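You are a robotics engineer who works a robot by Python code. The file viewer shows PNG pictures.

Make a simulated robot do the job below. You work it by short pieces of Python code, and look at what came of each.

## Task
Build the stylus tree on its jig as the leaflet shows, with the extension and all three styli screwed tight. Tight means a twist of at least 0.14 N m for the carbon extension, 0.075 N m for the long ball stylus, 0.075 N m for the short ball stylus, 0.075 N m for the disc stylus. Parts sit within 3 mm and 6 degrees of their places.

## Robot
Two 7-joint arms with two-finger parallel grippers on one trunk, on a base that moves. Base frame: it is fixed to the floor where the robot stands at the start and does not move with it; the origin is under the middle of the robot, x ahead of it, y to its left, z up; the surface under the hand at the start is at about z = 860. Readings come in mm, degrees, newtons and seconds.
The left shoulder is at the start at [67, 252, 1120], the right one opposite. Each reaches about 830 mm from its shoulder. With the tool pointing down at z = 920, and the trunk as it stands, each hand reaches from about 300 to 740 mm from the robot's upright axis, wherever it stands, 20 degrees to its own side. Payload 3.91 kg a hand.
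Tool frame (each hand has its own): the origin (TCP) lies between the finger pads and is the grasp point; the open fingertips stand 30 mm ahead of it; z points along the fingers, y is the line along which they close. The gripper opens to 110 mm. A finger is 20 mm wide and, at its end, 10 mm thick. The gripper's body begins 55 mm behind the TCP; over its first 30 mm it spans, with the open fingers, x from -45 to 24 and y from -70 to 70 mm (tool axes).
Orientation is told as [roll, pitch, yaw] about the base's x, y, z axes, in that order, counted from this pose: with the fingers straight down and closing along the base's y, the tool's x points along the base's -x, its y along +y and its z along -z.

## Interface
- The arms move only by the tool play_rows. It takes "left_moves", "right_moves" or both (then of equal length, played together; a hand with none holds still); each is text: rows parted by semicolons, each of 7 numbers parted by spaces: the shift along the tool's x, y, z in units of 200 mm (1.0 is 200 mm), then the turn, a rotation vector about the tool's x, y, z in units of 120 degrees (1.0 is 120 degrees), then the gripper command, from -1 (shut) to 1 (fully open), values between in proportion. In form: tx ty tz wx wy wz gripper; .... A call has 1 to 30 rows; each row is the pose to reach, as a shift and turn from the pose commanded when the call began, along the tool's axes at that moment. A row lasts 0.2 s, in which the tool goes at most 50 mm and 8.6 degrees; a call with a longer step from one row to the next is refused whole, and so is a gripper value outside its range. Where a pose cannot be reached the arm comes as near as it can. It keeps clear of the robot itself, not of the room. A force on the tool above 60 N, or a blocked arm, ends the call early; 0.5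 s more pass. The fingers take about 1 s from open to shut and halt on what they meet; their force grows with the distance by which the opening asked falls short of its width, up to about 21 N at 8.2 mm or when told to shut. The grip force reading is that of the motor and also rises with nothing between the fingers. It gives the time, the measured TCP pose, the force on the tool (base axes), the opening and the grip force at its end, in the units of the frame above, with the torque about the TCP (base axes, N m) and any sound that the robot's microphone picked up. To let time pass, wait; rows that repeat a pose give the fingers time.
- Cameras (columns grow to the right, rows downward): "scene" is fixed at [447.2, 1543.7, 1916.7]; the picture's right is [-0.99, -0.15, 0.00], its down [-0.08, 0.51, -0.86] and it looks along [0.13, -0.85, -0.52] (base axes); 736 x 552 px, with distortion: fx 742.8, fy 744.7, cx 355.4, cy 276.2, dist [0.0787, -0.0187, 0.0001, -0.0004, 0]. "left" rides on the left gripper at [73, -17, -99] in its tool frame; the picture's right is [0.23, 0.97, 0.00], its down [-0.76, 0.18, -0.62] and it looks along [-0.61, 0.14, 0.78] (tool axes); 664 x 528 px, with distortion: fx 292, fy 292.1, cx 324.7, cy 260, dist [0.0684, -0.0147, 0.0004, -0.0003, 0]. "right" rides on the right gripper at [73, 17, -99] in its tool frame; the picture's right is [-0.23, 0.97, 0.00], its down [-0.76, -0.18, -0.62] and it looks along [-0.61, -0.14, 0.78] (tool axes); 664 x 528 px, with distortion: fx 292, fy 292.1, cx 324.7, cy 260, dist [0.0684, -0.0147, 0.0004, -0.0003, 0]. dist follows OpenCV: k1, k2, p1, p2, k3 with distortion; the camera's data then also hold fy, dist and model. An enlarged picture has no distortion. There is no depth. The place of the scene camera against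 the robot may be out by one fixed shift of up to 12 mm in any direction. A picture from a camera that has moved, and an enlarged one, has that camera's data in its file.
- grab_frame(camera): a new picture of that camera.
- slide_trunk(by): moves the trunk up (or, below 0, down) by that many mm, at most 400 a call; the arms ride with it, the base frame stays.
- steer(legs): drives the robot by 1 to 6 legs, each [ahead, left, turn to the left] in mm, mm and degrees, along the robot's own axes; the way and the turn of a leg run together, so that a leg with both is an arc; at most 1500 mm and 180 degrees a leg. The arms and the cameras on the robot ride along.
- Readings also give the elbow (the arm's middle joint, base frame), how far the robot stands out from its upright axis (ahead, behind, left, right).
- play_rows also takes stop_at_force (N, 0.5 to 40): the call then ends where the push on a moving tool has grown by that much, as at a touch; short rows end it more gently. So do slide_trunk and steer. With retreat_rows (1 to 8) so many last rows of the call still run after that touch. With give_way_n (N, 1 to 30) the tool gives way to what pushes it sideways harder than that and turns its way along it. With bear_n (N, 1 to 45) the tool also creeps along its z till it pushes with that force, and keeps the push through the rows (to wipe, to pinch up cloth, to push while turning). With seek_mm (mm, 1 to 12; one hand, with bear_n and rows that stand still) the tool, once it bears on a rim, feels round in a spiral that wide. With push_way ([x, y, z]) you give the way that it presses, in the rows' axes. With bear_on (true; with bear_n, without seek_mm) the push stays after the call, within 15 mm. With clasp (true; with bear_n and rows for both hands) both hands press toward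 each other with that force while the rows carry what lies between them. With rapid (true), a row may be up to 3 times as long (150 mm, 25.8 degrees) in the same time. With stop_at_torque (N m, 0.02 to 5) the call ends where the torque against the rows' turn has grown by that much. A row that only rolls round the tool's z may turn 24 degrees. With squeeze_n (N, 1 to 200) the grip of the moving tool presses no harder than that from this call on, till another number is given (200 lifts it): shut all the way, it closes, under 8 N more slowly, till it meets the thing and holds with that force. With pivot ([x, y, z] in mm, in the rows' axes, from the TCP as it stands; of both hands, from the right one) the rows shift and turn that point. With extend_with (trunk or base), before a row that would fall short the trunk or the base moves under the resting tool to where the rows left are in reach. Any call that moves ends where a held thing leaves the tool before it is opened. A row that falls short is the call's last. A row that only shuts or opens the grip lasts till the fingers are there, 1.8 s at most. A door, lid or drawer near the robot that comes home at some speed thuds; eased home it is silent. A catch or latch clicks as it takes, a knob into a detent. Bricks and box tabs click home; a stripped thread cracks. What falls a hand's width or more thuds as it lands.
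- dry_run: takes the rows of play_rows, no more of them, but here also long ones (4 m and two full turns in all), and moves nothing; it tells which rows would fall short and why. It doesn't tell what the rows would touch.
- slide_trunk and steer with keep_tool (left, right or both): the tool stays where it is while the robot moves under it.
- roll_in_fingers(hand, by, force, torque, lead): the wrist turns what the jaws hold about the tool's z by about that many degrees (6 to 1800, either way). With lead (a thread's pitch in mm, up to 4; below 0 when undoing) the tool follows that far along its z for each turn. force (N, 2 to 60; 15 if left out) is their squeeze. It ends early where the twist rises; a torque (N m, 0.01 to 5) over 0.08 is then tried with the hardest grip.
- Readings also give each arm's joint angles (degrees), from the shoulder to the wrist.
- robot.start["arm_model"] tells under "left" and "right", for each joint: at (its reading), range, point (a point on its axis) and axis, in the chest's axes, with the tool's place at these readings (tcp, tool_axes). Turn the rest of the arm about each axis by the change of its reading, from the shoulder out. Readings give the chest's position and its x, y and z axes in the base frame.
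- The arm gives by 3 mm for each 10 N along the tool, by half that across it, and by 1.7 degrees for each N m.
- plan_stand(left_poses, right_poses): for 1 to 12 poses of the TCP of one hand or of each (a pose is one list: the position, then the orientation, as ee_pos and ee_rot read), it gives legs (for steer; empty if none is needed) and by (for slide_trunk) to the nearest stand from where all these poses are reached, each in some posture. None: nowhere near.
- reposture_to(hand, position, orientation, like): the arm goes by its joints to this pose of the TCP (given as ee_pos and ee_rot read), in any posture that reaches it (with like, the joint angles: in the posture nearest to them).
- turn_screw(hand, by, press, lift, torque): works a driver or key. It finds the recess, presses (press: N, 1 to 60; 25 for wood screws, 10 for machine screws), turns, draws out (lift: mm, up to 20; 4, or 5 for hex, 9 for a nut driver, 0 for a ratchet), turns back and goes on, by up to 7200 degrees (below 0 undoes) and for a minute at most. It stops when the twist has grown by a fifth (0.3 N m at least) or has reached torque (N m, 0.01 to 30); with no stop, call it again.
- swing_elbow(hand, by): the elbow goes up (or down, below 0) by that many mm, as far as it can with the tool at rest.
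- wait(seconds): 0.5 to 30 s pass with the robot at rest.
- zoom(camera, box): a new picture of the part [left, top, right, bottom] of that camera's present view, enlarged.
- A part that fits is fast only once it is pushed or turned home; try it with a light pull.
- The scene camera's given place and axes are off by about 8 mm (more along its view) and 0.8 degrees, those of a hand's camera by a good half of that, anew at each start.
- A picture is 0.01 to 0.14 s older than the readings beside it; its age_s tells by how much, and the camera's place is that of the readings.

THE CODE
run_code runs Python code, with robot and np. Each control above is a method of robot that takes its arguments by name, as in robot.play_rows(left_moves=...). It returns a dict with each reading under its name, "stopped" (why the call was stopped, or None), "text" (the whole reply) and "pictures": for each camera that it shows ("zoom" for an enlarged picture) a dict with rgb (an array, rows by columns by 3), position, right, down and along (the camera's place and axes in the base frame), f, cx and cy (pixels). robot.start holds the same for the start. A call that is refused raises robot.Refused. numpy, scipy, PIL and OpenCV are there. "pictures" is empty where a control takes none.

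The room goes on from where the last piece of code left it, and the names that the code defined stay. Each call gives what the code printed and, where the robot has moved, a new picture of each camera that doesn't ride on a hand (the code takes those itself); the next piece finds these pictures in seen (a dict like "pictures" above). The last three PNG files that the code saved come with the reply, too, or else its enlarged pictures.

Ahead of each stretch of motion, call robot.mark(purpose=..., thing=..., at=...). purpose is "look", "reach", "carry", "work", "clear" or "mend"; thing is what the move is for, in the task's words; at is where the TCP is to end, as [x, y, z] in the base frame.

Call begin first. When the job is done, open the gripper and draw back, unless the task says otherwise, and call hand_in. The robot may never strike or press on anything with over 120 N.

Request:
begin()

```text
The code runs in /workdir/runs/start0.
t: 0.0
left_ee_pos: [431.7, 164.5, 1106.7]
left_ee_rot: [0.0, -0.1, 0.2]
left_force: [0.1, 0.3, 0.2]
left_wrist_torque: [0.02, -0.01, 0.04]
left_width: 110.0
left_grasp_force: 0.1
left_joint angles: [123.4, 36.3, -64.2, 110.4, 105.1, -115.2, 78.6]
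left_elbow: [347.7, 427.3, 1161.0]
right_ee_pos: [398.0, -166.6, 1146.6]
right_ee_rot: [0.1, 0.0, 0.0]
right_force: [0.6, -0.3, -0.2]
right_wrist_torque: [0.0, 0.01, 0.05]
right_width: 110.1
right_grasp_force: 0.1
right_joint angles: [131.2, 37.8, -65.0, 112.8, -65.8, 115.2, -97.2]
right_elbow: [337.3, -434.6, 1193.2]
trunk travel left (down, up): [-384.0, 130.0]
robot x, y, heading: [-1.9, -1.9, 0.0]
stands out: [478.0, 297.0, 501.0, 508.0]
chest position: [49.7, -0.7, 1128.8]
chest axes: [[0.881, 0.0, -0.473], [0.0, 1.0, 0.0], [0.473, 0.0, 0.881]]
at 0 s; pictures: scene
```

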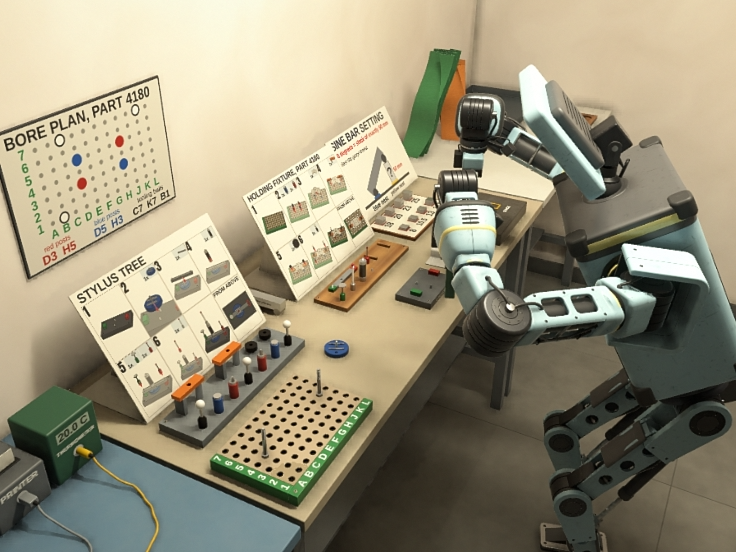

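```python
from PIL import Image
import os
def save(p,name):
    Image.fromarray(np.asarray(p['rgb']).astype(np.uint8)).save(name)
r=robot.zoom(camera="scene",box=[60,205,280,425]); save(r['pictures']['zoom'],'a.png'); print(r['text']); print({k:v for k,v in r['pictures']['zoom'].items() if k!='rgb'}, r['pictures']['zoom']['rgb'].shape)
r=robot.grab_frame(camera="left"); save(r['pictures']['left'],'b.png');print({k:v for k,v in r['pictures']['left'].items() if k!='rgb'})
r=robot.grab_frame(camera="right"); save(r['pictures']['right'],'c.png')
print(robot.start.keys())
```

```text
2.52 times; it has an f, cx and cy of its own
{'position': array([ 447.2, 1543.7, 1916.7]), 'right': array([-0.9882, -0.153 ,  0.    ]), 'down': array([-0.079 ,  0.5105, -0.8562]), 'along': array([ 0.131 , -0.8462, -0.5166]), 'f': 1868.5, 'cx': 829.3, 'cy': 178.4, 'age_s': 0.059} (550, 736, 3)
{'position': array([ 359.3,  146.1, 1204.5]), 'right': array([-2.282e-01,  9.736e-01,  4.000e-04]), 'down': array([0.761 , 0.1782, 0.6239]), 'along': array([ 0.6073,  0.1426, -0.7816]), 'f': 292.0, 'cx': 324.7, 'cy': 260.0, 'fy': 292.1, 'dist': array([ 0.0684, -0.0147,  0.0004, -0.0003,  0.    ]), 'model': 'radial', 'age_s': 0.038}
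dict_keys(['stopped', 'text', 't', 'left_ee_pos', 'left_ee_rot', 'left_force', 'left_wrist_torque', 'left_width', 'left_grasp_force', 'left_joint angles', 'left_elbow', 'right_ee_pos', 'right_ee_rot', 'right_force', 'right_wrist_torque', 'right_width', 'right_grasp_force', 'right_joint angles', 'right_elbow', 'trunk travel left (down, up)', 'robot x, y, heading', 'stands out', 'chest position', 'chest axes', 'pictures', 'arm_model'])
at 0 s; pictures: a.png, b.png, c.png
```

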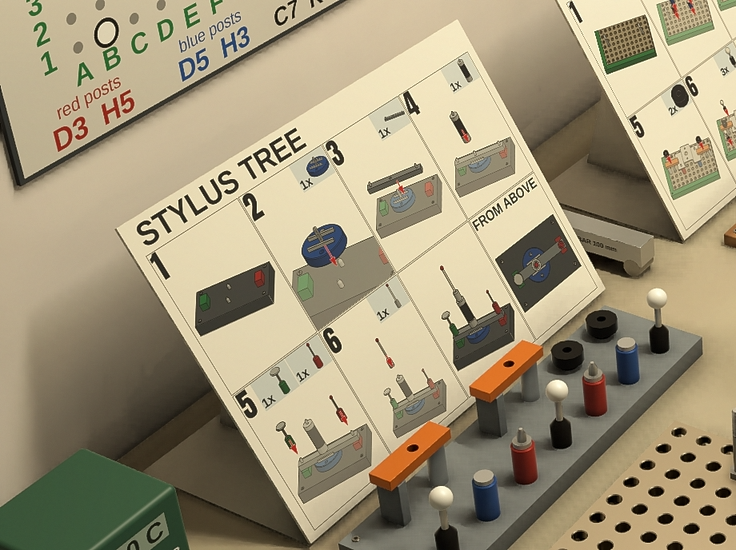

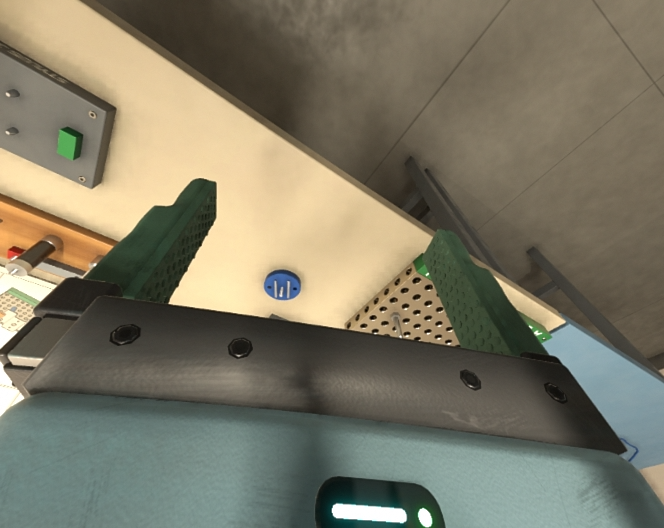

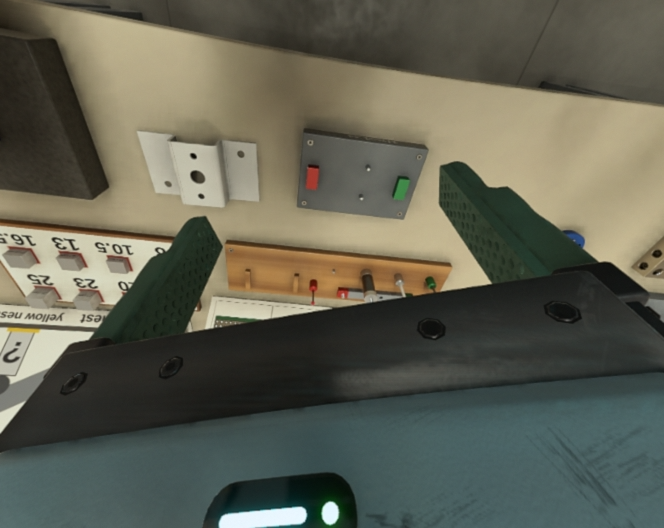

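```python
def z(cam,box,name):
    r=robot.zoom(camera=cam,box=box); p=r['pictures']['zoom']; save(p,name); return p
z('scene',[80,270,180,345],'a.png');z('scene',[145,225,245,300],'b.png');z('scene',[110,335,210,410],'c.png')
```

```text
at 0 s; pictures: a.png, b.png, c.png
```

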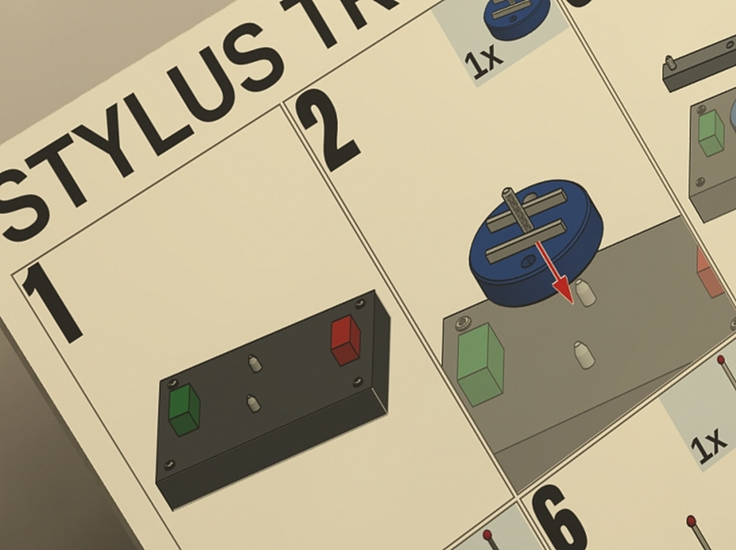

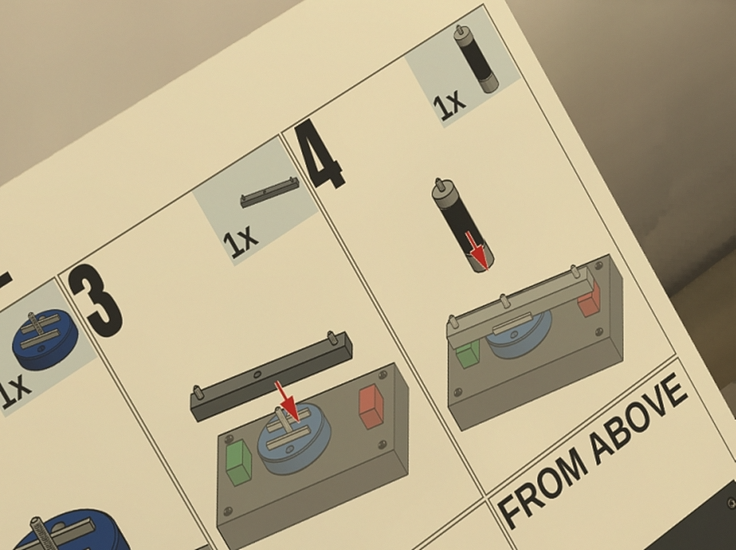

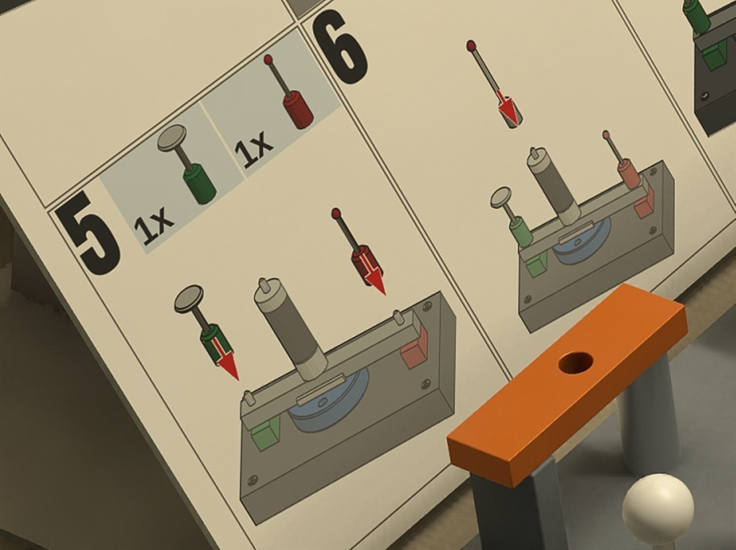

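```python
z('scene',[175,280,275,355],'a.png');z('scene',[305,230,415,315],'b.png');z('scene',[380,235,480,310],'c.png')
```

```text
at 0 s; pictures: a.png, b.png, c.png
```

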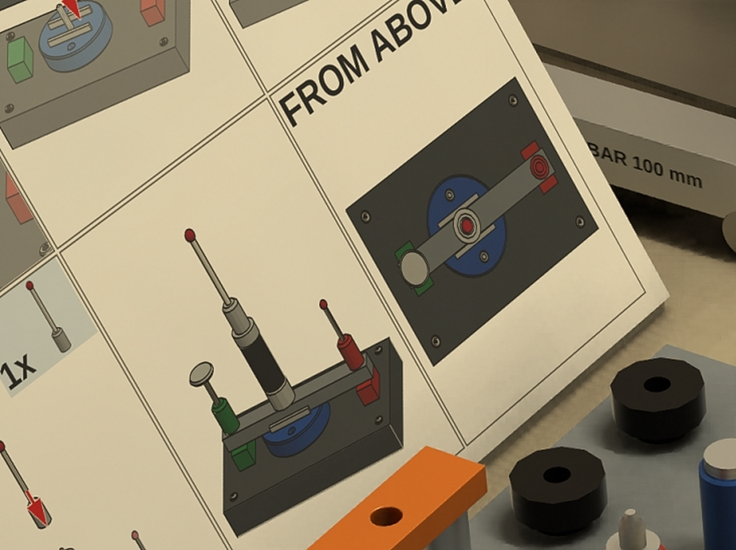

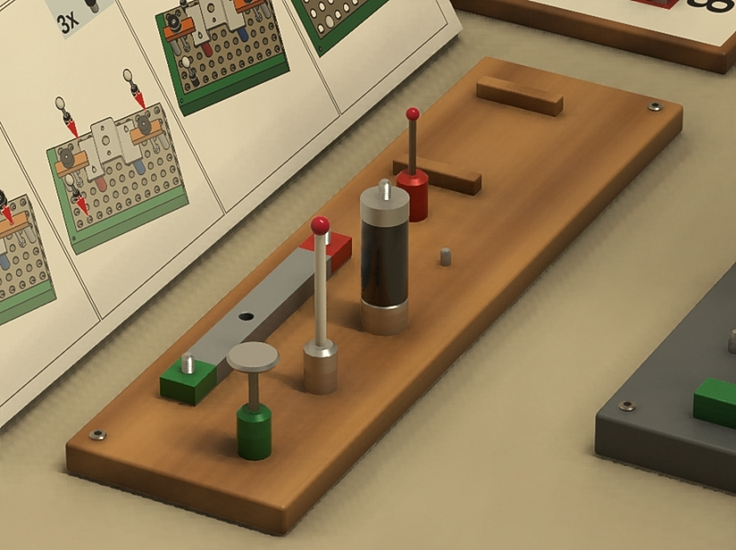

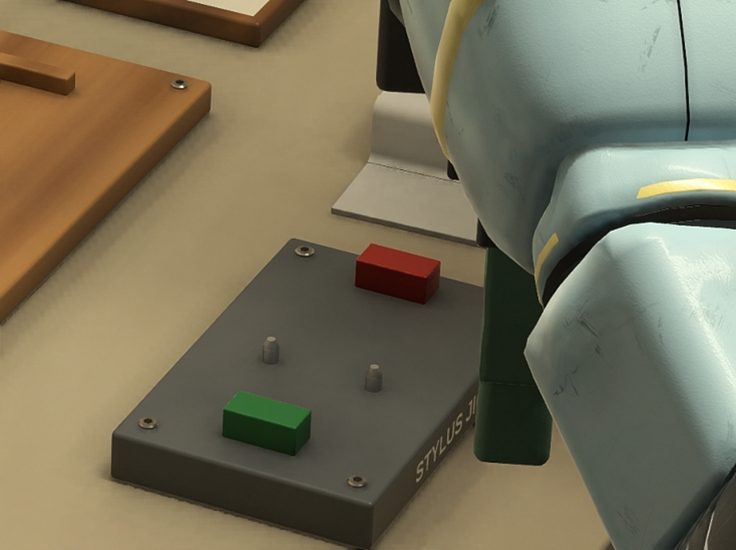

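```python
P={}
P['s_blue']=z('scene',[312,330,362,368],'a.png');P['l_blue']=z('left',[243,255,323,315],'b.png');P['r_jig']=z('right',[285,115,445,235],'c.png')
for k,p in P.items(): print(k,{a:v for a,v in p.items() if a!='rgb'},p['rgb'].shape)
```

```text
s_blue {'position': array([ 447.2, 1543.7, 1916.7]), 'right': array([-0.9882, -0.153 ,  0.    ]), 'down': array([-0.079 ,  0.5105, -0.8562]), 'along': array([ 0.131 , -0.8462, -0.5166]), 'f': 10803.3, 'cx': 635.3, 'cy': -779.9, 'age_s': 0.059} (550, 736, 3)
l_blue {'position': array([ 359.3,  146.1, 1204.5]), 'right': array([-2.282e-01,  9.736e-01,  4.000e-04]), 'down': array([0.761 , 0.1782, 0.6239]), 'along': array([ 0.6073,  0.1426, -0.7816]), 'f': 2438.4, 'cx': 678.3, 'cy': 53.6, 'age_s': 0.038} (524, 664, 3)
r_jig {'position': array([ 325.6, -148.9, 1245.2]), 'right': array([2.264e-01, 9.740e-01, 2.000e-04]), 'down': array([ 0.7618, -0.1772,  0.6232]), 'along': array([ 0.607 , -0.1409, -0.7821]), 'f': 1222.2, 'cx': 165.8, 'cy': 612.0, 'age_s': 0.042} (524, 664, 3)
at 0 s; pictures: a.png, b.png, c.png
```

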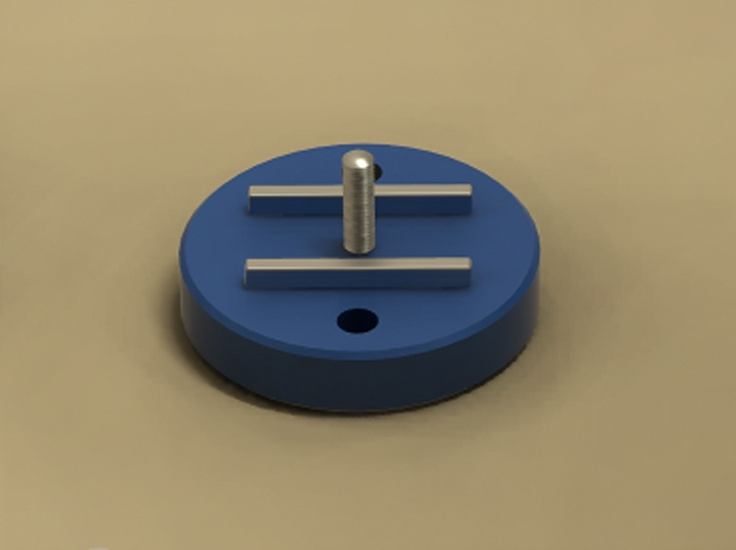

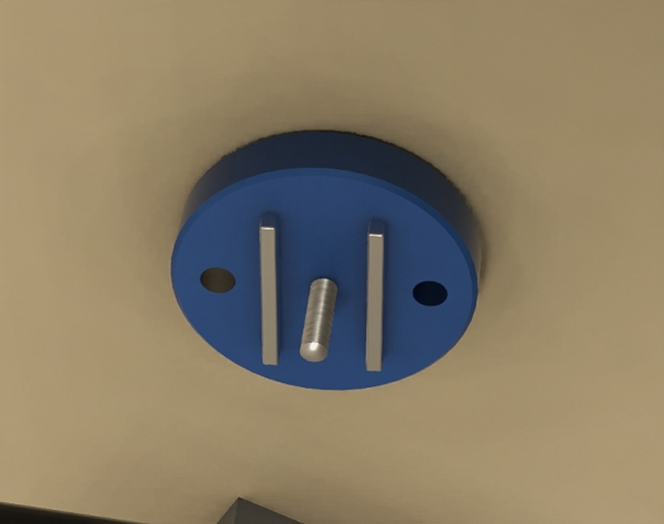

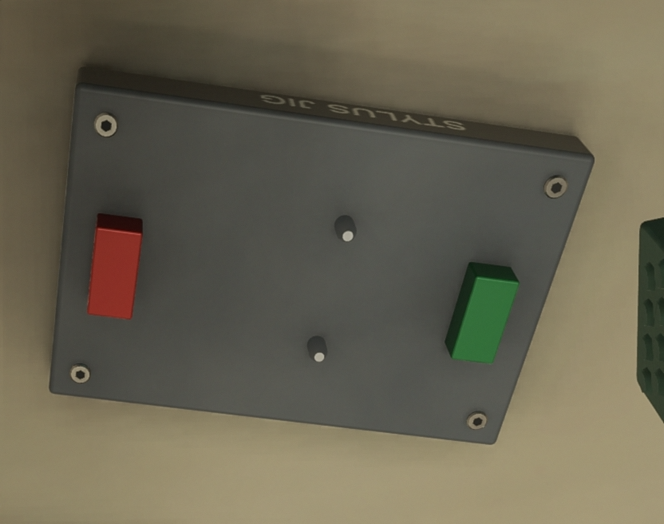

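```python
import cv2
from scipy.spatial.transform import Rotation as Rot
np.set_printoptions(precision=2,suppress=True,linewidth=150)
def ray(p,u,v):
    if 'dist' in p and p.get('dist') is not None:
        K=np.array([[p['f'],0,p['cx']],[0,p.get('fy',p['f']),p['cy']],[0,0,1]])
        x,y=cv2.undistortPoints(np.array([[[u,v]]],float),K,np.array(p['dist'],float))[0,0]
    else:
        x=(u-p['cx'])/p['f'];y=(v-p['cy'])/p['f']
    d=x*np.array(p['right'])+y*np.array(p['down'])+np.array(p['along'])
    return np.array(p['position'],float),d/np.linalg.norm(d)
def onz(p,u,v,zz):
    o,d=ray(p,u,v);return o+d*(zz-o[2])/d[2]
def tri(*obs):
    A=np.zeros((3,3));b=np.zeros(3);R=[]
    for p,u,v in obs:
        o,d=ray(p,u,v);M=np.eye(3)-np.outer(d,d);A+=M;b+=M@o;R.append((o,M))
    X=np.linalg.solve(A,b)
    return X,[round(float(np.linalg.norm(M@(X-o))),2) for o,M in R]
def proj(p,X):
    d=np.array(X,float)-p['position'];x=d@p['right'];y=d@p['down'];w=d@p['along']
    x/=w;y/=w
    if p.get('dist') is not None:
        k=p['dist'];r2=x*x+y*y;s=1+k[0]*r2+k[1]*r2*r2
        x,y=x*s+2*k[2]*x*y+k[3]*(r2+2*x*x),y*s+k[2]*(r2+2*y*y)+2*k[3]*x*y
    return np.array([p['cx']+p['f']*x,p['cy']+p.get('fy',p['f'])*y])
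P['l_jig']=z('left',[0,70,160,196],'a.png')
P['s_jig']=z('scene',[390,255,460,308],'b.png')
P['r_tray']=z('right',[295,215,455,341],'c.png')
print(tri((P['s_blue'],358,158),(P['l_blue'],314,349)))
print(tri((P['s_blue'],357,321),(P['l_blue'],430,293)))
print(robot.start['arm_model'])
```

```text
(array([704.24, 152.49, 880.56]), [6.25, 6.25])
(array([700.85, 173.07, 863.77]), [6.11, 6.11])
{'left': {'at': [123.45, 36.25, -64.24, 110.35, 105.14, -115.17, 78.56], 'range': [[-66.0, 170.0], [-23.0, 147.0], [-147.0, 147.0], [2.0, 144.0], [-164.0, 164.0], [-115.0, 115.0], [-172.0, 172.0]], 'point': [[20.0, 182.0, 0.0], [20.0, 252.0, 0.0], [87.2, 311.0, 44.4], [250.1, 427.0, 167.6], [267.0, 348.9, 232.2], [258.3, 163.7, 328.5], [284.3, 163.7, 280.0]], 'axis': [[0.0, -1.0, 0.0], [-0.5512, 0.0, 0.8344], [-0.6728, -0.5914, -0.4445], [0.7109, -0.3504, -0.6098], [0.0419, 0.8866, -0.4606], [-0.8634, -0.1999, -0.4632], [-0.4729, 0.0005, 0.8811]], 'slides': [False, False, False, False, False, False, False], 'tcp': [348.1, 163.6, 161.0], 'tool_axes': [[-0.8811, -0.0015, -0.4729], [-0.0011, 1.0, -0.0012], [0.4729, -0.0005, -0.8811]]}, 'right': {'at': [131.16, 37.78, -65.04, 112.78, -65.84, 115.16, -97.22], 'range': [[-66.0, 170.0], [-23.0, 147.0], [-147.0, 147.0], [2.0, 144.0], [-164.0, 164.0], [-115.0, 115.0], [-172.0, 172.0]], 'point': [[20.0, -182.0, 0.0], [20.0, -252.0, 0.0], [79.4, -313.2, 51.9], [222.2, -434.4, 193.6], [230.4, -354.7, 258.1], [209.3, -167.2, 347.6], [235.4, -167.2, 299.1]], 'axis': [[0.0, -1.0, 0.0], [0.6582, 0.0, -0.7528], [0.595, -0.6126, 0.5202], [-0.7913, -0.3335, 0.5124], [-0.1009, 0.8979, 0.4285], [-0.8741, 0.1257, -0.4693], [0.473, 0.0, -0.881]], 'slides': [False, False, False, False, False, False, False], 'tcp': [299.2, -167.2, 180.2], 'tool_axes': [[-0.881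, 0.0, -0.473], [0.0, 1.0, 0.0], [0.473, 0.0, -0.881]]}}
at 0 s; pictures: a.png, b.png, c.png
```

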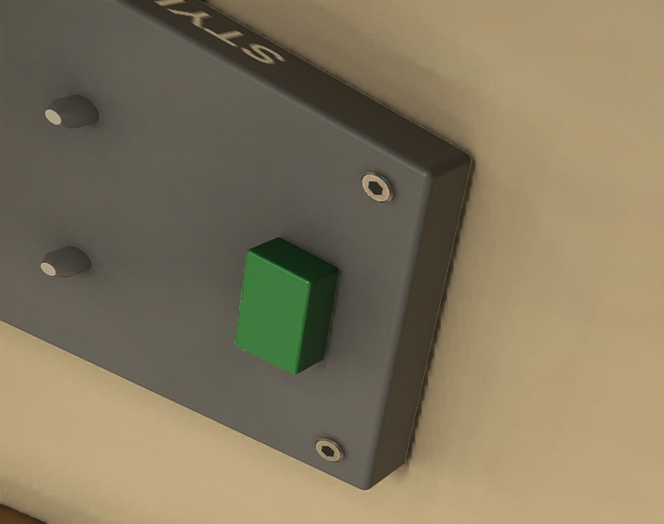

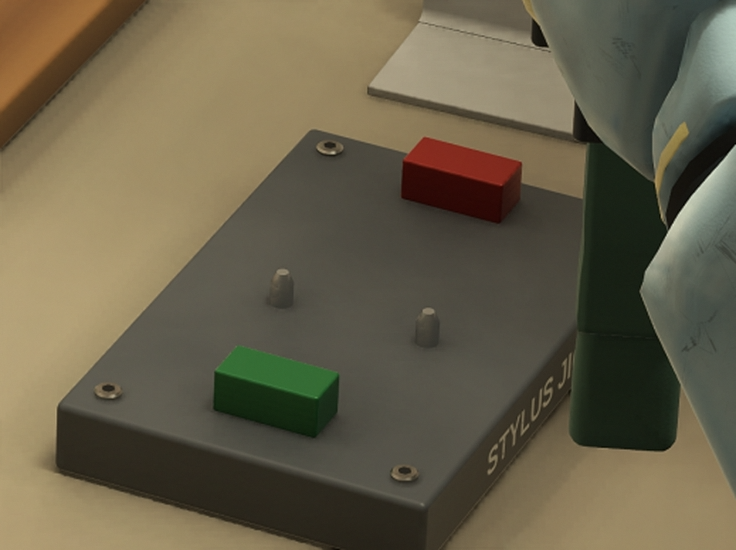

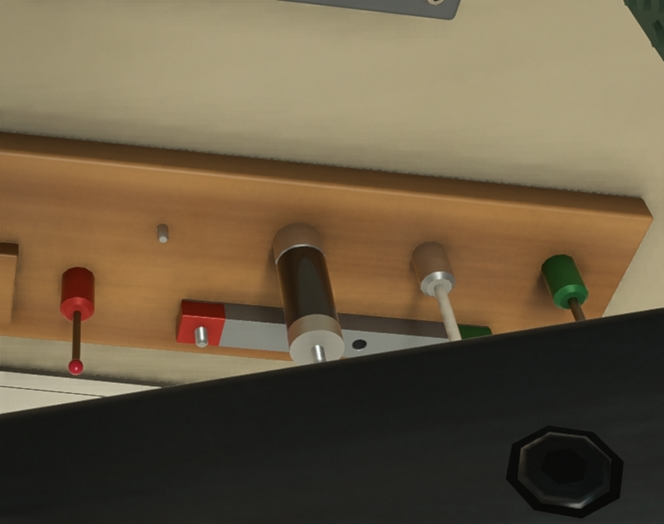

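```python
P['l_tray']=z('left',[0,195,130,298],'a.png')
P['s_tray']=z('scene',[318,242,388,304],'b.png')
P['r_fing']=z('right',[140,130,520,430],'c.png')
print('pin near',tri((P['l_jig'],53,116),(P['r_jig'],347.5,235.5)),tri((P['s_jig'],429,311),(P['r_jig'],347.5,235.5)))
print('pin far',tri((P['l_jig'],48,268.5),(P['r_jig'],319.5,356)),tri((P['s_jig'],283,272),(P['r_jig'],319.5,356)))
print('scr',tri((P['l_jig'],376,187),(P['r_jig'],555.5,187)),tri((P['l_jig'],328.5,450),(P['r_jig'],477,421)))
```

```text
pin near (array([ 481.57, -127.02,  880.59]), [3.69, 3.69]) (array([ 492.72, -129.41,  880.14]), [14.08, 14.08])
pin far (array([ 519.96, -141.44,  880.44]), [3.67, 3.67]) (array([ 531.99, -144.29,  878.05]), [13.58, 13.58])
scr (array([483.89, -62.54, 873.19]), [3.68, 3.68]) (array([560.89, -91.5 , 872.54]), [3.48, 3.48])
at 0 s; pictures: a.png, b.png, c.png
```

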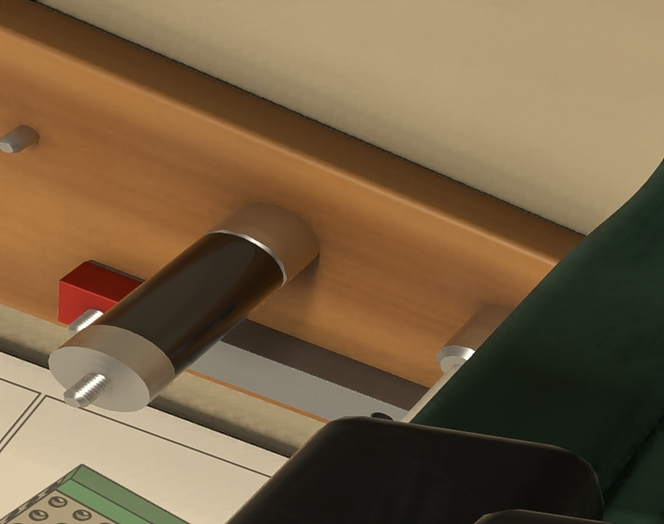

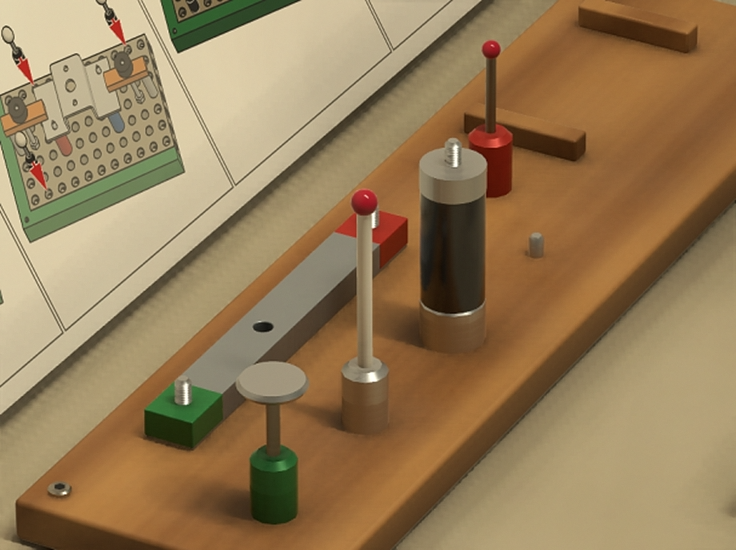

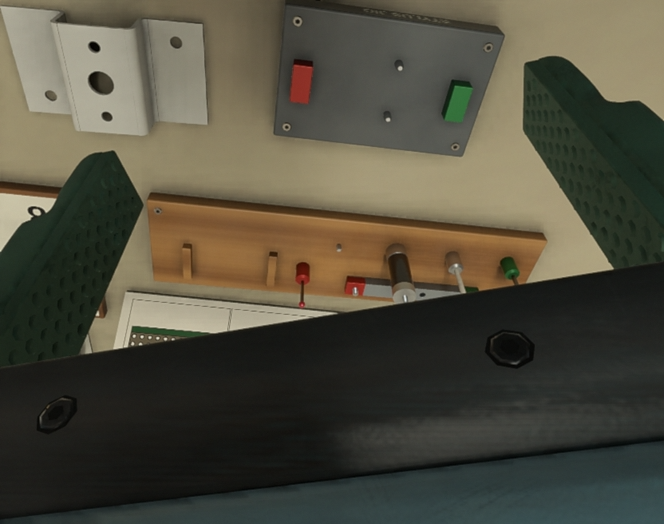

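```python
from scipy.optimize import least_squares
OBS=[]  # (picture key, point, u, v)
def ob(k,**pts):
    for n,(u,v) in pts.items():
        OBS[:]=[o for o in OBS if not(o[0]==k and o[1]==n)]
        OBS.append((k,n,u,v))
ob('l_jig',pinN=(53,116),pinF=(48,268.5),scNG=(376,187),scFG=(328.5,450),g1=(248,252),g2=(311,282),g3=(297,374),g4=(235,346))
ob('r_jig',pinN=(347.5,235.5),pinF=(319.5,356),scNG=(555.5,187),scFG=(477,421),scNR=(105.5,125),scFR=(80,374),g1=(474,279),g2=(518,282),g3=(493,362),g4=(451,358),r1=(97,229),r2=(142,233),r3=(131,319),r4=(87,315))
ob('s_jig',pinN=(429,311),pinF=(283,272),scNG=(404,472),scFG=(108,390),scFR=(330,147),g1=(339,374),g2=(319,398),g3=(215,371),g4=(237,347),r1=(522,161),r2=(504,180),r3=(402,156),r4=(423,138))
ob('s_blue',bstud=(358,158),bhL=(357,321))
ob('l_blue',bstud=(314,349),bhL=(430,293),bhR=(217.5,280))
ob('l_tray',peg=(7,146),exstud=(73,398),extop=(99,380))
ob('s_tray',peg=(537,236),exstud=(453,142),extop=(453,163),rball=(491,49),lball=(364.5,202),barhole=(263,326.5),disc=(272,379),gstud=(183,380),rsh=(490.5,130),lsh=(365,365),dsh=(273.5,451))
ob('r_tray',peg=(163,238),extop=(317,346),rball=(76,367),barhole=(359.5,344.5),rsh=(77.5,313),lsh=(439,287),dsh=(573,301))
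CAM={'s':np.zeros(6),'l':np.zeros(6),'r':np.zeros(6)}
def corr(p,c):
    R=np.array([p['right'],p['down'],p['along']],float).T
    U,_,Vt=np.linalg.svd(R);R=U@Vt
    R2=R@Rot.from_rotvec(np.radians(c[3:])).as_matrix()
    q=dict(p);q['position']=np.array(p['position'],float)+R@c[:3];q['right'],q['down'],q['along']=R2.T
    return q
def C(k): return corr(P[k],CAM[k[0]])
LEVEL=[['pinN','pinF'],['scNG','scFG','scNR','scFR'],['g1','g2','g3','g4','r1','r2','r3','r4'],['bhL','bhR']]
VERT=[['exstud','extop'],['rball','rsh'],['lball','lsh'],['disc','dsh']]
X={}
EXTRA=[]
def ba(verbose=True):
    names=sorted({o[1] for o in OBS})
    ok=[]
    for n in names:
        os_=[o for o in OBS if o[1]==n]
        if len(os_)>1 or any(n in g for g in LEVEL+VERT):
            ok.append(n)
            if n not in X:
                X[n]=tri(*[(C(o[0]),o[2],o[3]) for o in os_])[0] if len(os_)>1 else onz(C(os_[0][0]),os_[0][2],os_[0][3],875)
    obs=[o for o in OBS if o[1] in ok]
    x0=np.concatenate([CAM['s'],CAM['l'],CAM['r']]+[X[n] for n in ok])
    def f(x,det=False):
        cam={'s':x[:6],'l':x[6:12],'r':x[12:18]};pt={n:x[18+3*i:21+3*i] for i,n in enumerate(ok)}
        cp={k:corr(P[k],cam[k[0]]) for k in {o[0] for o in obs}}
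        r=[];D=[]
        for k,n,u,v in obs:
            p=cp[k];dist=np.linalg.norm(pt[n]-p['position'])
            e=(proj(p,pt[n])-[u,v])/p['f']*((pt[n]-p['position'])@p['along'])
            r+=list(e/(0.4 if k[0]=='s' else 0.2+dist*0.0007));D.append((k,n,e))
        r+=list(cam['s']/[8,8,12,.6,.6,.6])+list(cam['l']/[3,3,4,.35,.35,.35])+list(cam['r']/[3,3,4,.35,.35,.35])
        for g in LEVEL:
            g=[n for n in g if n in pt];m=np.mean([pt[n][2] for n in g]);r+=[(pt[n][2]-m)/0.1 for n in g]
        for g in VERT:
            g=[n for n in g if n in pt]
            for n in g[1:]: r+=list((pt[n][:2]-pt[g[0]][:2])/0.3)
        for e in EXTRA: r+=list(e(cam,pt))
        return D if det else np.array(r)
    s=least_squares(f,x0,loss='soft_l1',f_scale=2)
    x=s.x;CAM['s'],CAM['l'],CAM['r']=x[:6],x[6:12],x[12:18]
    cov=np.linalg.pinv(s.jac.T@s.jac);sd=np.sqrt(np.diag(cov))
    for i,n in enumerate(ok):
        X[n]=x[18+3*i:21+3*i]
        if verbose: print(n,X[n],sd[18+3*i:21+3*i])
    for i,c in enumerate('slr'): print(c,CAM[c],sd[6*i:6*i+6])
    print('cost',s.cost,'bad',[(k,n,e) for k,n,e in f(x,True) if np.linalg.norm(e)>0.7])
ba()
```

```text
barhole [ 719.2  -133.93  881.03] [3.94 3.43 4.07]
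bhL [684.   173.25 869.28] [3.64 3.04 3.88]
bhR [689.89 133.32 869.28] [3.78 2.97 3.88]
bstud [686.57 153.2  886.56] [3.63 2.98 3.81]
disc [702.76 -48.04 916.28] [3.76 3.19 3.87]
dsh [702.74 -48.04 891.83] [3.77 3.17 3.97]
exstud [ 663.66 -151.74  938.6 ] [3.65 3.2  3.72]
extop [ 663.67 -151.67  931.27] [3.65 3.19 3.75]
g1 [500.83 -88.62 888.38] [3.07 2.83 3.85]
g2 [505.   -75.76 888.4 ] [3.07 2.79 3.85]
g3 [530.97 -85.17 888.4 ] [3.16 2.85 3.85]
g4 [526.44 -98.15 888.39] [3.15 2.89 3.85]
lball [683.18 -99.94 946.45] [3.7  3.24 3.73]
lsh [683.25 -99.93 890.91] [3.71 3.22 3.97]
peg [ 644.46 -203.78  877.22] [3.7  3.54 4.06]
pinF [ 517.53 -139.33  885.66] [3.17 3.03 3.87]
pinN [ 479.76 -125.08  885.66] [3.05 2.93 3.87]
r1 [ 459.54 -197.96  888.4 ] [3.09 3.2  3.86]
r2 [ 463.75 -185.66  888.43] [3.08 3.16 3.86]
r3 [ 490.31 -195.42  888.42] [3.16 3.23 3.86]
r4 [ 485.58 -207.78  888.37] [3.16 3.29 3.86]
rball [ 663.86 -243.61  920.28] [3.79 3.67 3.88]
rsh [ 663.85 -243.63  891.17] [3.8  3.68 4.02]
scFG [557.93 -90.09 877.78] [3.26 2.93 3.91]
scFR [ 510.04 -217.53  877.76] [3.24 3.4  3.92]
scNG [482.35 -61.47 877.78] [3.01 2.75 3.91]
scNR [ 434.   -189.    877.77] [3.06 3.16 3.91]
s [2.39 5.38 0.7  0.09 0.68 0.83] [ 6.32  5.65 10.98  0.17  0.2   0.21]
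l [ 0.15 -2.01 -2.23  0.08 -0.07  0.12] [2.4  2.58 3.   0.25 0.25 0.2 ]
r [ 0.68  2.77  1.59 -0.04  0.34  0.1 ] [2.64 2.73 3.07 0.25 0.31 0.2 ]
cost 15.623925682991526 bad [('s_jig', 'r2', array([-0.09,  0.96]))]
at 0 s; pictures: none, as the robot has not moved
```

```python
P['l_fA']=z('left',[90,165,260,300],'a.png')
P['l_fB']=z('left',[390,215,560,350],'b.png')
P['r_fA']=z('right',[80,205,250,340],'c.png')
P['r_fB']=z('right',[410,150,580,285],'d.png')
R0=np.diag([-1.,1,-1])
def Rof(rpy): return Rot.from_euler('xyz',rpy,degrees=True).as_matrix()@R0
S=robot.start
def pose(h,s=None):
    s=s or S
    return np.array(s[h+'_ee_pos'],float),Rof(s[h+'_ee_rot'])
ims=[]
for k,h in [('l_fA','left'),('l_fB','left'),('r_fA','right'),('r_fB','right')]:
    im=np.ascontiguousarray(P[k]['rgb']).astype(np.uint8)
    im=(255*(im/255.)**0.6).astype(np.uint8)
    p,R=pose(h)
    for sy in(-1,1):
        pts=[[-10,55*sy,-30],[-10,55*sy,30],[10,55*sy,30],[10,55*sy,-30],[10,55*sy,30],[10,65*sy,30]]
        uv=[proj(P[k],p+R@np.array(q)) for q in pts]
        cv2.polylines(im,[np.array(uv).round().astype(np.int32)],False,(255,0,0),1)
    ims.append(im)
Image.fromarray(np.hstack(ims[:2])).save('a.png');Image.fromarray(np.hstack(ims[2:])).save('b.png')
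os.remove('c.png');os.remove('d.png')
```

```text
at 0 s; pictures: a.png, b.png
```

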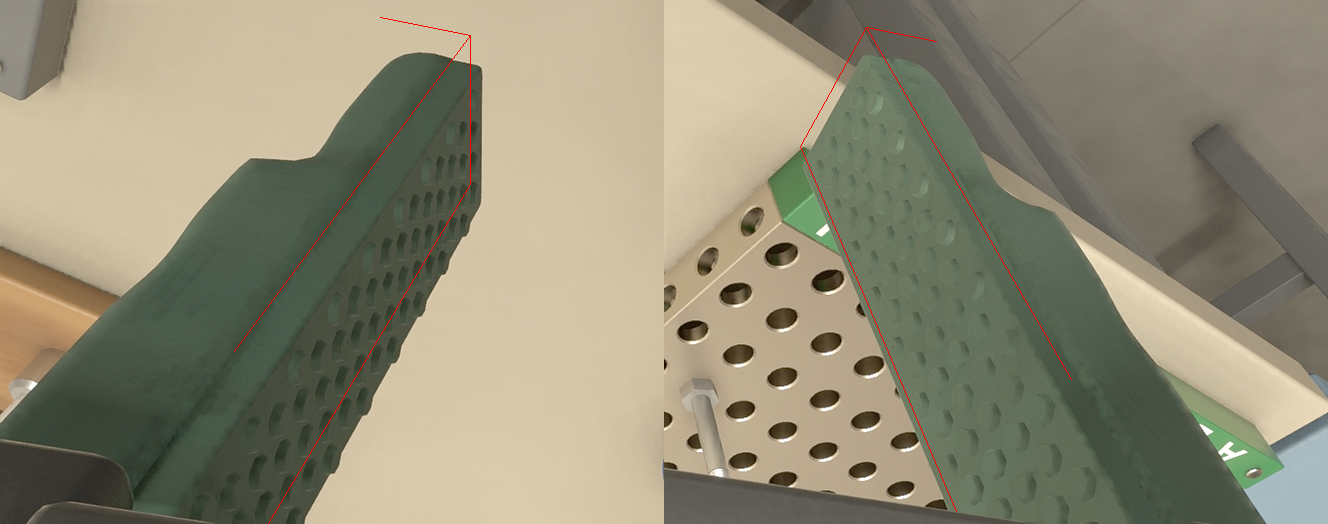

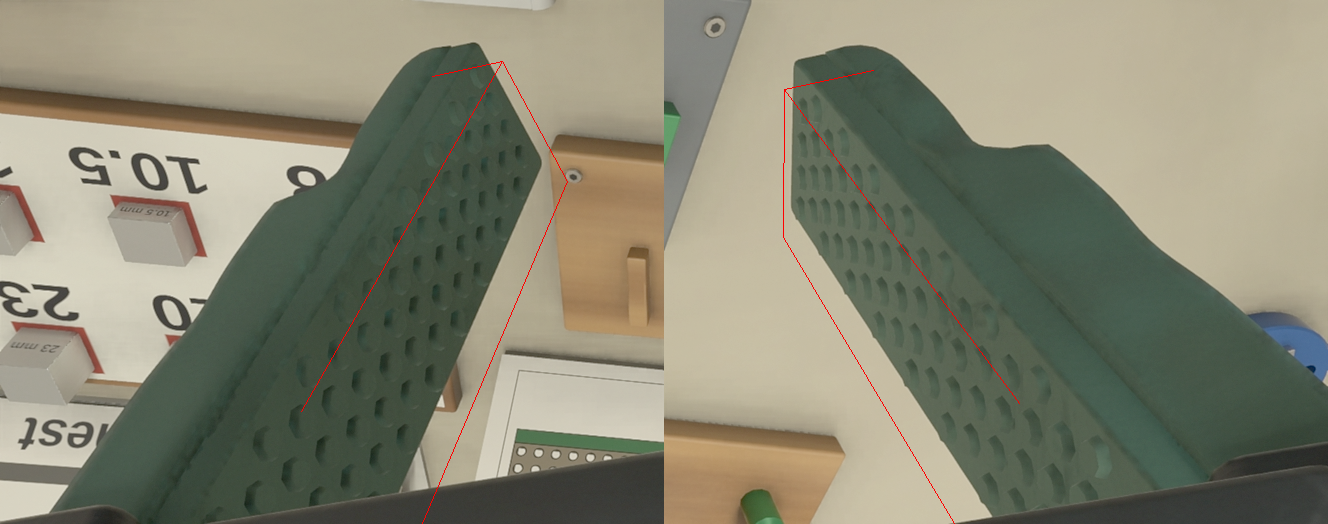

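```python
rows=[]
for h,cs in [('left',[(125,334),(240,347),(471,380),(556,392)]),('right',[(73,382),(171,367),(431,328),(562,312)])]:
    ims=[]
    for i,(u,v) in enumerate(cs):
        k=h[0]+'_sc%d'%i
        P[k]=robot.zoom(camera=h,box=[u-55,v-44,u+55,v+44])['pictures']['zoom']
        im=np.array(P[k]['rgb']).astype(np.uint8)[112:412,182:482]
        ims.append((255*(im/255.)**0.5).astype(np.uint8))
    rows.append(np.hstack(ims))
Image.fromarray(np.vstack(rows)).save('a.png')
```

```text
at 0 s; pictures: a.png
```

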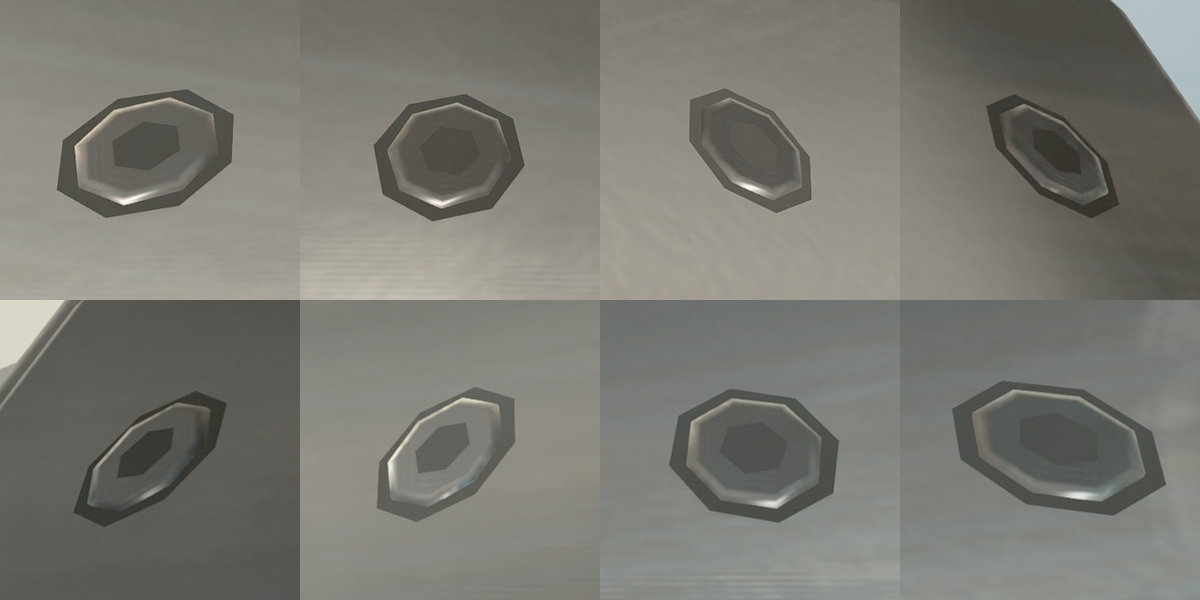

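```python
TOBS=[] # (key, pose, func(params)->tool point, u, v, sigma)
sc={'l':[(146,146),(149.5,150),(155,147),(156.5,150)],'r':[(146,152.5),(142,147),(153.5,147),(158.5,139.5)]}
# G: screw x, z, y_outer, y_inner, finger half width, finger y excess, finger z
G=np.array([24.,-62,45,22,9.8,0,29.7]);G0=G.copy();GS=np.array([2,20,20,20,0.5,0.4,0.5])
for h in('left','right'):
    ps=pose(h,robot.start)
    for i,(u,v) in enumerate(sc[h[0]]):
        TOBS.append((h[0]+'_sc%d'%i,ps,(lambda g,i=i:np.array([g[0],[-g[2],-g[3],g[3],g[2]][i],g[1]])),u+182,v+112,0.05))
def fing(k,ps,w,sy,sx,u,v): TOBS.append((k,ps,(lambda g:np.array([sx*g[4],sy*(w/2+g[5]),g[6]])),u,v,0.35))
pl,pr=pose('left',robot.start),pose('right',robot.start)
fing('l_fA',pl,110,-1,1,482,66);fing('l_fA',pl,110,-1,-1,481,204);fing('l_fB',pl,110,1,1,200,53);fing('l_fB',pl,110,1,-1,138,163)
fing('r_fA',pr,110,-1,1,476,41);fing('r_fA',pr,110,-1,-1,542,161);fing('r_fB',pr,110,1,1,131,60);fing('r_fB',pr,110,1,-1,127,209)
for k,ps in(('l_fA',pl),('r_fA',pr)):
    print(ps[1].T@(P[k]['position']-ps[0]), np.round(ps[1].T@np.array([P[k]['right'],P[k]['down'],P[k]['along']]).T,4).tolist())
def ba(verbose=True,only=None):
    global G
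    names=sorted({o[1] for o in OBS})
    ok=[]
    for n in names:
        os_=[o for o in OBS if o[1]==n]
        if len(os_)>1 or any(n in g for g in LEVEL+VERT):
            ok.append(n)
            if n not in X:
                X[n]=tri(*[(C(o[0]),o[2],o[3]) for o in os_])[0] if len(os_)>1 else onz(C(os_[0][0]),os_[0][2],os_[0][3],875)
    obs=[o for o in OBS if o[1] in ok]
    x0=np.concatenate([CAM['s'],CAM['l'],CAM['r']]+[X[n] for n in ok]+[G])
    def f(x,det=False):
        cam={'s':x[:6],'l':x[6:12],'r':x[12:18]};pt={n:x[18+3*i:21+3*i] for i,n in enumerate(ok)};g=x[-7:]
        cp={k:corr(P[k],cam[k[0]]) for k in {o[0] for o in obs+TOBS}}
        r=[];D=[]
        for k,n,u,v in obs:
            p=cp[k];dist=np.linalg.norm(pt[n]-p['position'])
            e=(proj(p,pt[n])-[u,v])/p['f']*((pt[n]-p['position'])@p['along'])
            r+=list(e/(0.4 if k[0]=='s' else 0.2+dist*0.0007));D.append((k,n,e))
        for k,ps,fn,u,v,sg in TOBS:
            p=cp[k];q=ps[0]+ps[1]@fn(g)
            e=(proj(p,q)-[u,v])/p['f']*((q-p['position'])@p['along'])
            r+=list(e/max(sg,0.12));D.append((k,'tool',e))
        r+=list(cam['s']/[8,8,12,.6,.6,.6])+list(cam['l']/[3,3,4,.35,.35,.35])+list(cam['r']/[3,3,4,.35,.35,.35])+list((g-G0)/GS)
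        for g_ in LEVEL:
            g_=[n for n in g_ if n in pt]
            if g_: m=np.mean([pt[n][2] for n in g_]);r+=[(pt[n][2]-m)/0.1 for n in g_]
        for g_ in VERT:
            g_=[n for n in g_ if n in pt]
            for n in g_[1:]: r+=list((pt[n][:2]-pt[g_[0]][:2])/0.3)
        for e in EXTRA: r+=list(e(cam,pt))
        return D if det else np.array(r)
    s=least_squares(f,x0,loss='soft_l1',f_scale=2,max_nfev=30)
    x=s.x;CAM['s'],CAM['l'],CAM['r']=x[:6],x[6:12],x[12:18];G=x[-7:]
    cov=np.linalg.pinv(s.jac.T@s.jac);sd=np.sqrt(np.diag(cov))
    for i,n in enumerate(ok):
        X[n]=x[18+3*i:21+3*i]
        if verbose and (only is None or n in only): print(n,X[n],sd[18+3*i:21+3*i])
    for i,c in enumerate('slr'): print(c,CAM[c],sd[6*i:6*i+6])
    print('G',G,'cost',s.cost,'bad',[(k,n,e) for k,n,e in f(x,True) if np.linalg.norm(e)>0.7])
ba()
```

```text
[ 72.29 -18.15 -97.93] [[0.2248, -0.7627, -0.6064], [0.9744, 0.1755, 0.1405], [-0.0008, -0.6226, 0.7827]]
[ 72.4   17.87 -98.57] [[-0.2264, -0.7618, -0.607], [0.974, -0.1761, -0.1423], [0.0015, -0.6235, 0.7819]]
barhole [ 719.23 -131.57  881.29] [1.96 1.03 2.01]
bhL [683.23 174.12 869.88] [1.91 0.87 1.9 ]
bhR [689.09 134.36 869.88] [2.12 0.81 1.9 ]
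bstud [685.9  154.11 887.03] [1.91 0.82 1.87]
disc [702.66 -46.2  916.43] [1.86 0.94 1.89]
dsh [702.65 -46.2  892.13] [1.86 0.9  1.92]
exstud [ 664.13 -149.97  938.45] [1.68 0.89 1.77]
extop [ 664.14 -149.91  931.11] [1.68 0.86 1.78]
g1 [501.7  -87.92 888.52] [1.19 0.61 1.66]
g2 [505.81 -75.1  888.55] [1.2  0.58 1.66]
g3 [531.71 -84.31 888.54] [1.27 0.61 1.66]
g4 [527.24 -97.25 888.53] [1.26 0.62 1.66]
lball [683.35 -98.04 946.41] [1.77 0.96 1.8 ]
lsh [683.41 -98.03 891.08] [1.78 0.91 1.91]
peg [ 644.99 -201.43  877.48] [1.7  1.04 1.96]
pinF [ 518.49 -138.23  885.8 ] [1.25 0.69 1.68]
pinN [ 480.84 -124.3   885.79] [1.14 0.64 1.68]
r1 [ 460.94 -196.76  888.54] [1.09 0.77 1.66]
r2 [ 465.09 -184.54  888.58] [1.1  0.81 1.66]
r3 [ 491.53 -194.06  888.56] [1.17 0.81 1.66]
r4 [ 486.86 -206.34  888.52] [1.16 0.84 1.66]
rball [ 664.42 -241.09  920.13] [1.74 1.15 1.88]
rsh [ 664.41 -241.09  891.17] [1.74 1.15 1.97]
scFG [558.56 -88.98 878.  ] [1.38 0.66 1.71]
scFR [ 511.22 -215.8   877.98] [1.24 0.9  1.71]
scNG [483.2  -60.97 878.  ] [1.16 0.57 1.71]
scNR [ 435.66 -187.94  877.99] [1.09 0.76 1.71]
s [5.08 3.67 7.45 0.01 0.59 0.66] [5.15 4.57 7.46 0.14 0.15 0.17]
l [-1.32 -2.44 -2.14  0.05  0.22 -0.04] [0.31 0.62 1.11 0.21 0.11 0.08]
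r [-1.35  2.19  5.04 -0.13  0.88  0.09] [0.31 0.59 1.06 0.18 0.13 0.08]
G [ 23.17 -63.17  45.41  24.95   9.55   0.08  29.65] cost 19.609181316021466 bad [('s_jig', 'r2', array([-0.13,  0.97])), ('r_tray', 'extop', array([-0.14,  0.84]))]
at 0 s; pictures: none, as the robot has not moved
```

```python
def size(k,u1,u2,v,pt):
    p=C(k);return abs(u2-u1)/p['f']*((X[pt]-p['position'])@p['along'])
print('plate d',size('s_blue',179,540,0,'bstud'),'hole',size('s_blue',337,378,0,'bstud'),'stud',size('s_blue',342,374,0,'bstud'))
print('disc',size('s_tray',237,307,0,'disc'),'gbase',size('s_tray',250,298,0,'disc'),'lbase',size('s_tray',341,389,0,'lsh'),'ext',size('s_tray',419,487,0,'extop'),'rbase',size('s_tray',468,512,0,'rsh'),'pin',size('s_jig',416,440,0,'pinN'))
def height(k,pt,u,v):
    o,d=ray(C(k),u,v);t=((X[pt]-o)[:2]@d[:2])/(d[:2]@d[:2]);return o+t*d
print('stud foot',height('s_blue','bstud',359,245))
print('tray top (peg foot)',height('s_tray','peg',537,253),'ext foot',height('s_tray','extop',453,333),'disc foot',height('s_tray','disc',274.5,508),'red foot',height('s_tray','rsh',490,183))
print('green stud',onz(C('s_tray'),183,401,X['barhole'][2]),'red stud',onz(C('r_tray'),201.5,331,X['barhole'][2]), onz(C('s_tray'),373,224,X['barhole'][2]))
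P['s_0']=robot.start['pictures']['scene']
print('leaflet foot',onz(C('s_0'),297,301,860),onz(C('s_0'),374,234,860),'bench edge',onz(C('s_0'),304,522,860),onz(C('s_0'),440,340,860))
Lp=[[686,154,893,0,0,-30],[686,154,980,0,0,-30],[500,-131,910,0,0,31],[500,-131,980,0,0,31]]
Rp=[[719,-132,903,0,0,-110],[719,-132,1000,0,0,-110],[703,-46,930,0,0,-90],[703,-46,1020,0,0,-90],[664,-241,905,0,0,-90],[500,-131,920,0,0,-110],[500,-131,1030,0,0,-90],[476,-195,930,0,0,-90]]
print(robot.plan_stand(left_poses=Lp,right_poses=Rp)['text'])
print(robot.plan_stand(left_poses=Lp)['text'])
print(robot.plan_stand(right_poses=Rp)['text'])
```

```text
plate d 57.84743046424639 hole 6.569929775717733 stud 5.127750068852865
disc 19.972707073314616 gbase 13.695570564558594 lbase 14.092425026837875 ext 20.179856385761248 rbase 13.708988345748097 pin 6.031836486625116
stud foot [686.14 154.15 869.93]
tray top (peg foot) [ 644.92 -201.44  871.46] ext foot [ 664.22 -149.9   872.23] disc foot [702.58 -46.21 872.63] red foot [ 664.51 -241.08  872.12]
green stud [735.94 -86.7  881.29] red stud [ 695.98 -195.54  881.29] [ 695.02 -195.74  881.29]
leaflet foot [821.53 -41.68 860.  ] [ 666.97 -435.48  860.  ] bench edge [662.58 654.41 860.  ] [447.28  80.75 860.  ]
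legs: [[225.0, 0.0, 0.0]]
by: 100.0
legs: [[150.0, -75.0, 0.0]]
by: 0.0
legs: [[150.0, 75.0, 0.0]]
by: 0.0
at 0 s; pictures: scene
```

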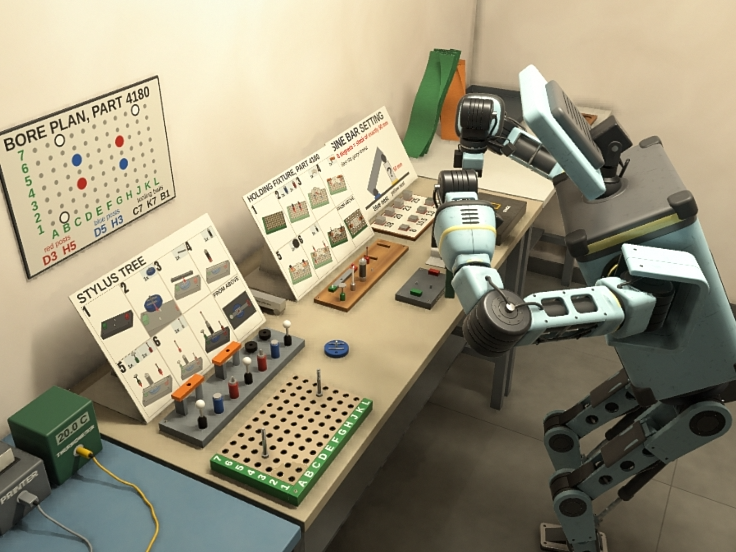

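```python
def relrow(p0,Ra,p,R,g):
    t=Ra.T@(np.array(p)-p0)/200;w=np.degrees(Rot.from_matrix(Ra.T@R).as_rotvec())/120
    return ' '.join('%.5f'%a for a in list(t)+list(w)+[g])
def dry(h,poses):
    p0,Ra=pose(h)
    rows=';'.join(relrow(p0,Ra,q[:3],Rof(q[3:]),1) for q in poses)
    try: print(h,poses,robot.dry_run(**{h+'_moves':rows})['text'])
    except robot.Refused as e: print('refused',e)
dry('left',[Lp[1],Lp[0]]);dry('left',[Lp[3],Lp[2]]);dry('left',[[500,-131,980,0,0,-90],[500,-131,910,0,0,-90]])
for q in Rp: dry('right',[q])
P['s_legs']=z('scene',[400,300,736,552],'a.png')
print('foot',onz(C('s_0'),540,525,20),onz(C('s_0'),542,548,20))
```

```text
left [[686, 154, 980, 0, 0, -30], [686, 154, 893, 0, 0, -30]] every row is in reach
left [[500, -131, 980, 0, 0, 31], [500, -131, 910, 0, 0, 31]] every row is in reach
left [[500, -131, 980, 0, 0, -90], [500, -131, 910, 0, 0, -90]] every row is in reach
right [[719, -132, 903, 0, 0, -110]] right hand would fall short: row 1 (row 1: the arm is stretched; short by 24.0 mm and 6.0 degrees; no clear posture reaches the last pose from here; it does with the base 100.0 mm ahead and 0.0 to the left; it does with the tool turned by [13.0, -27.0, 0.0] degrees about the base axes; with extend_with the robot looks for a place from which the rows are in reach)
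right [[719, -132, 1000, 0, 0, -110]] right hand would fall short: row 1 (row 1: the arm is stretched; short by 28.0 mm and 8.0 degrees; no clear posture reaches the last pose from here; it does with the base 100.0 mm ahead and 0.0 to the left; it does with the tool turned by [13.0, -27.0, 0.0] degrees about the base axes; with extend_with the robot looks for a place from which the rows are in reach)
right [[703, -46, 930, 0, 0, -90]] right hand would fall short: row 1 (row 1: the arm is stretched; short by 31.0 mm and 7.0 degrees; no clear posture reaches the last pose from here; it does with the base 100.0 mm ahead and 0.0 to the left; it does with the tool turned by [21.0, -21.0, 0.0] degrees about the base axes; with extend_with the robot looks for a place from which the rows are in reach)
right [[703, -46, 1020, 0, 0, -90]] right hand would fall short: row 1 (row 1: the arm is stretched; short by 37.0 mm and 9.0 degrees; no clear posture reaches the last pose from here; it does with the base 100.0 mm ahead and 0.0 to the left; it does with the tool turned by [21.0, -21.0, 0.0] degrees about the base axes; with extend_with the robot looks for a place from which the rows are in reach)
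right [[664, -241, 905, 0, 0, -90]] every row is in reach
right [[500, -131, 920, 0, 0, -110]] every row is in reach
right [[500, -131, 1030, 0, 0, -90]] every row is in reach
right [[476, -195, 930, 0, 0, -90]] every row is in reach
foot [ 101.54 -144.99   20.  ] [102.34 -58.35  20.  ]
at 0 s; pictures: scene, a.png
```

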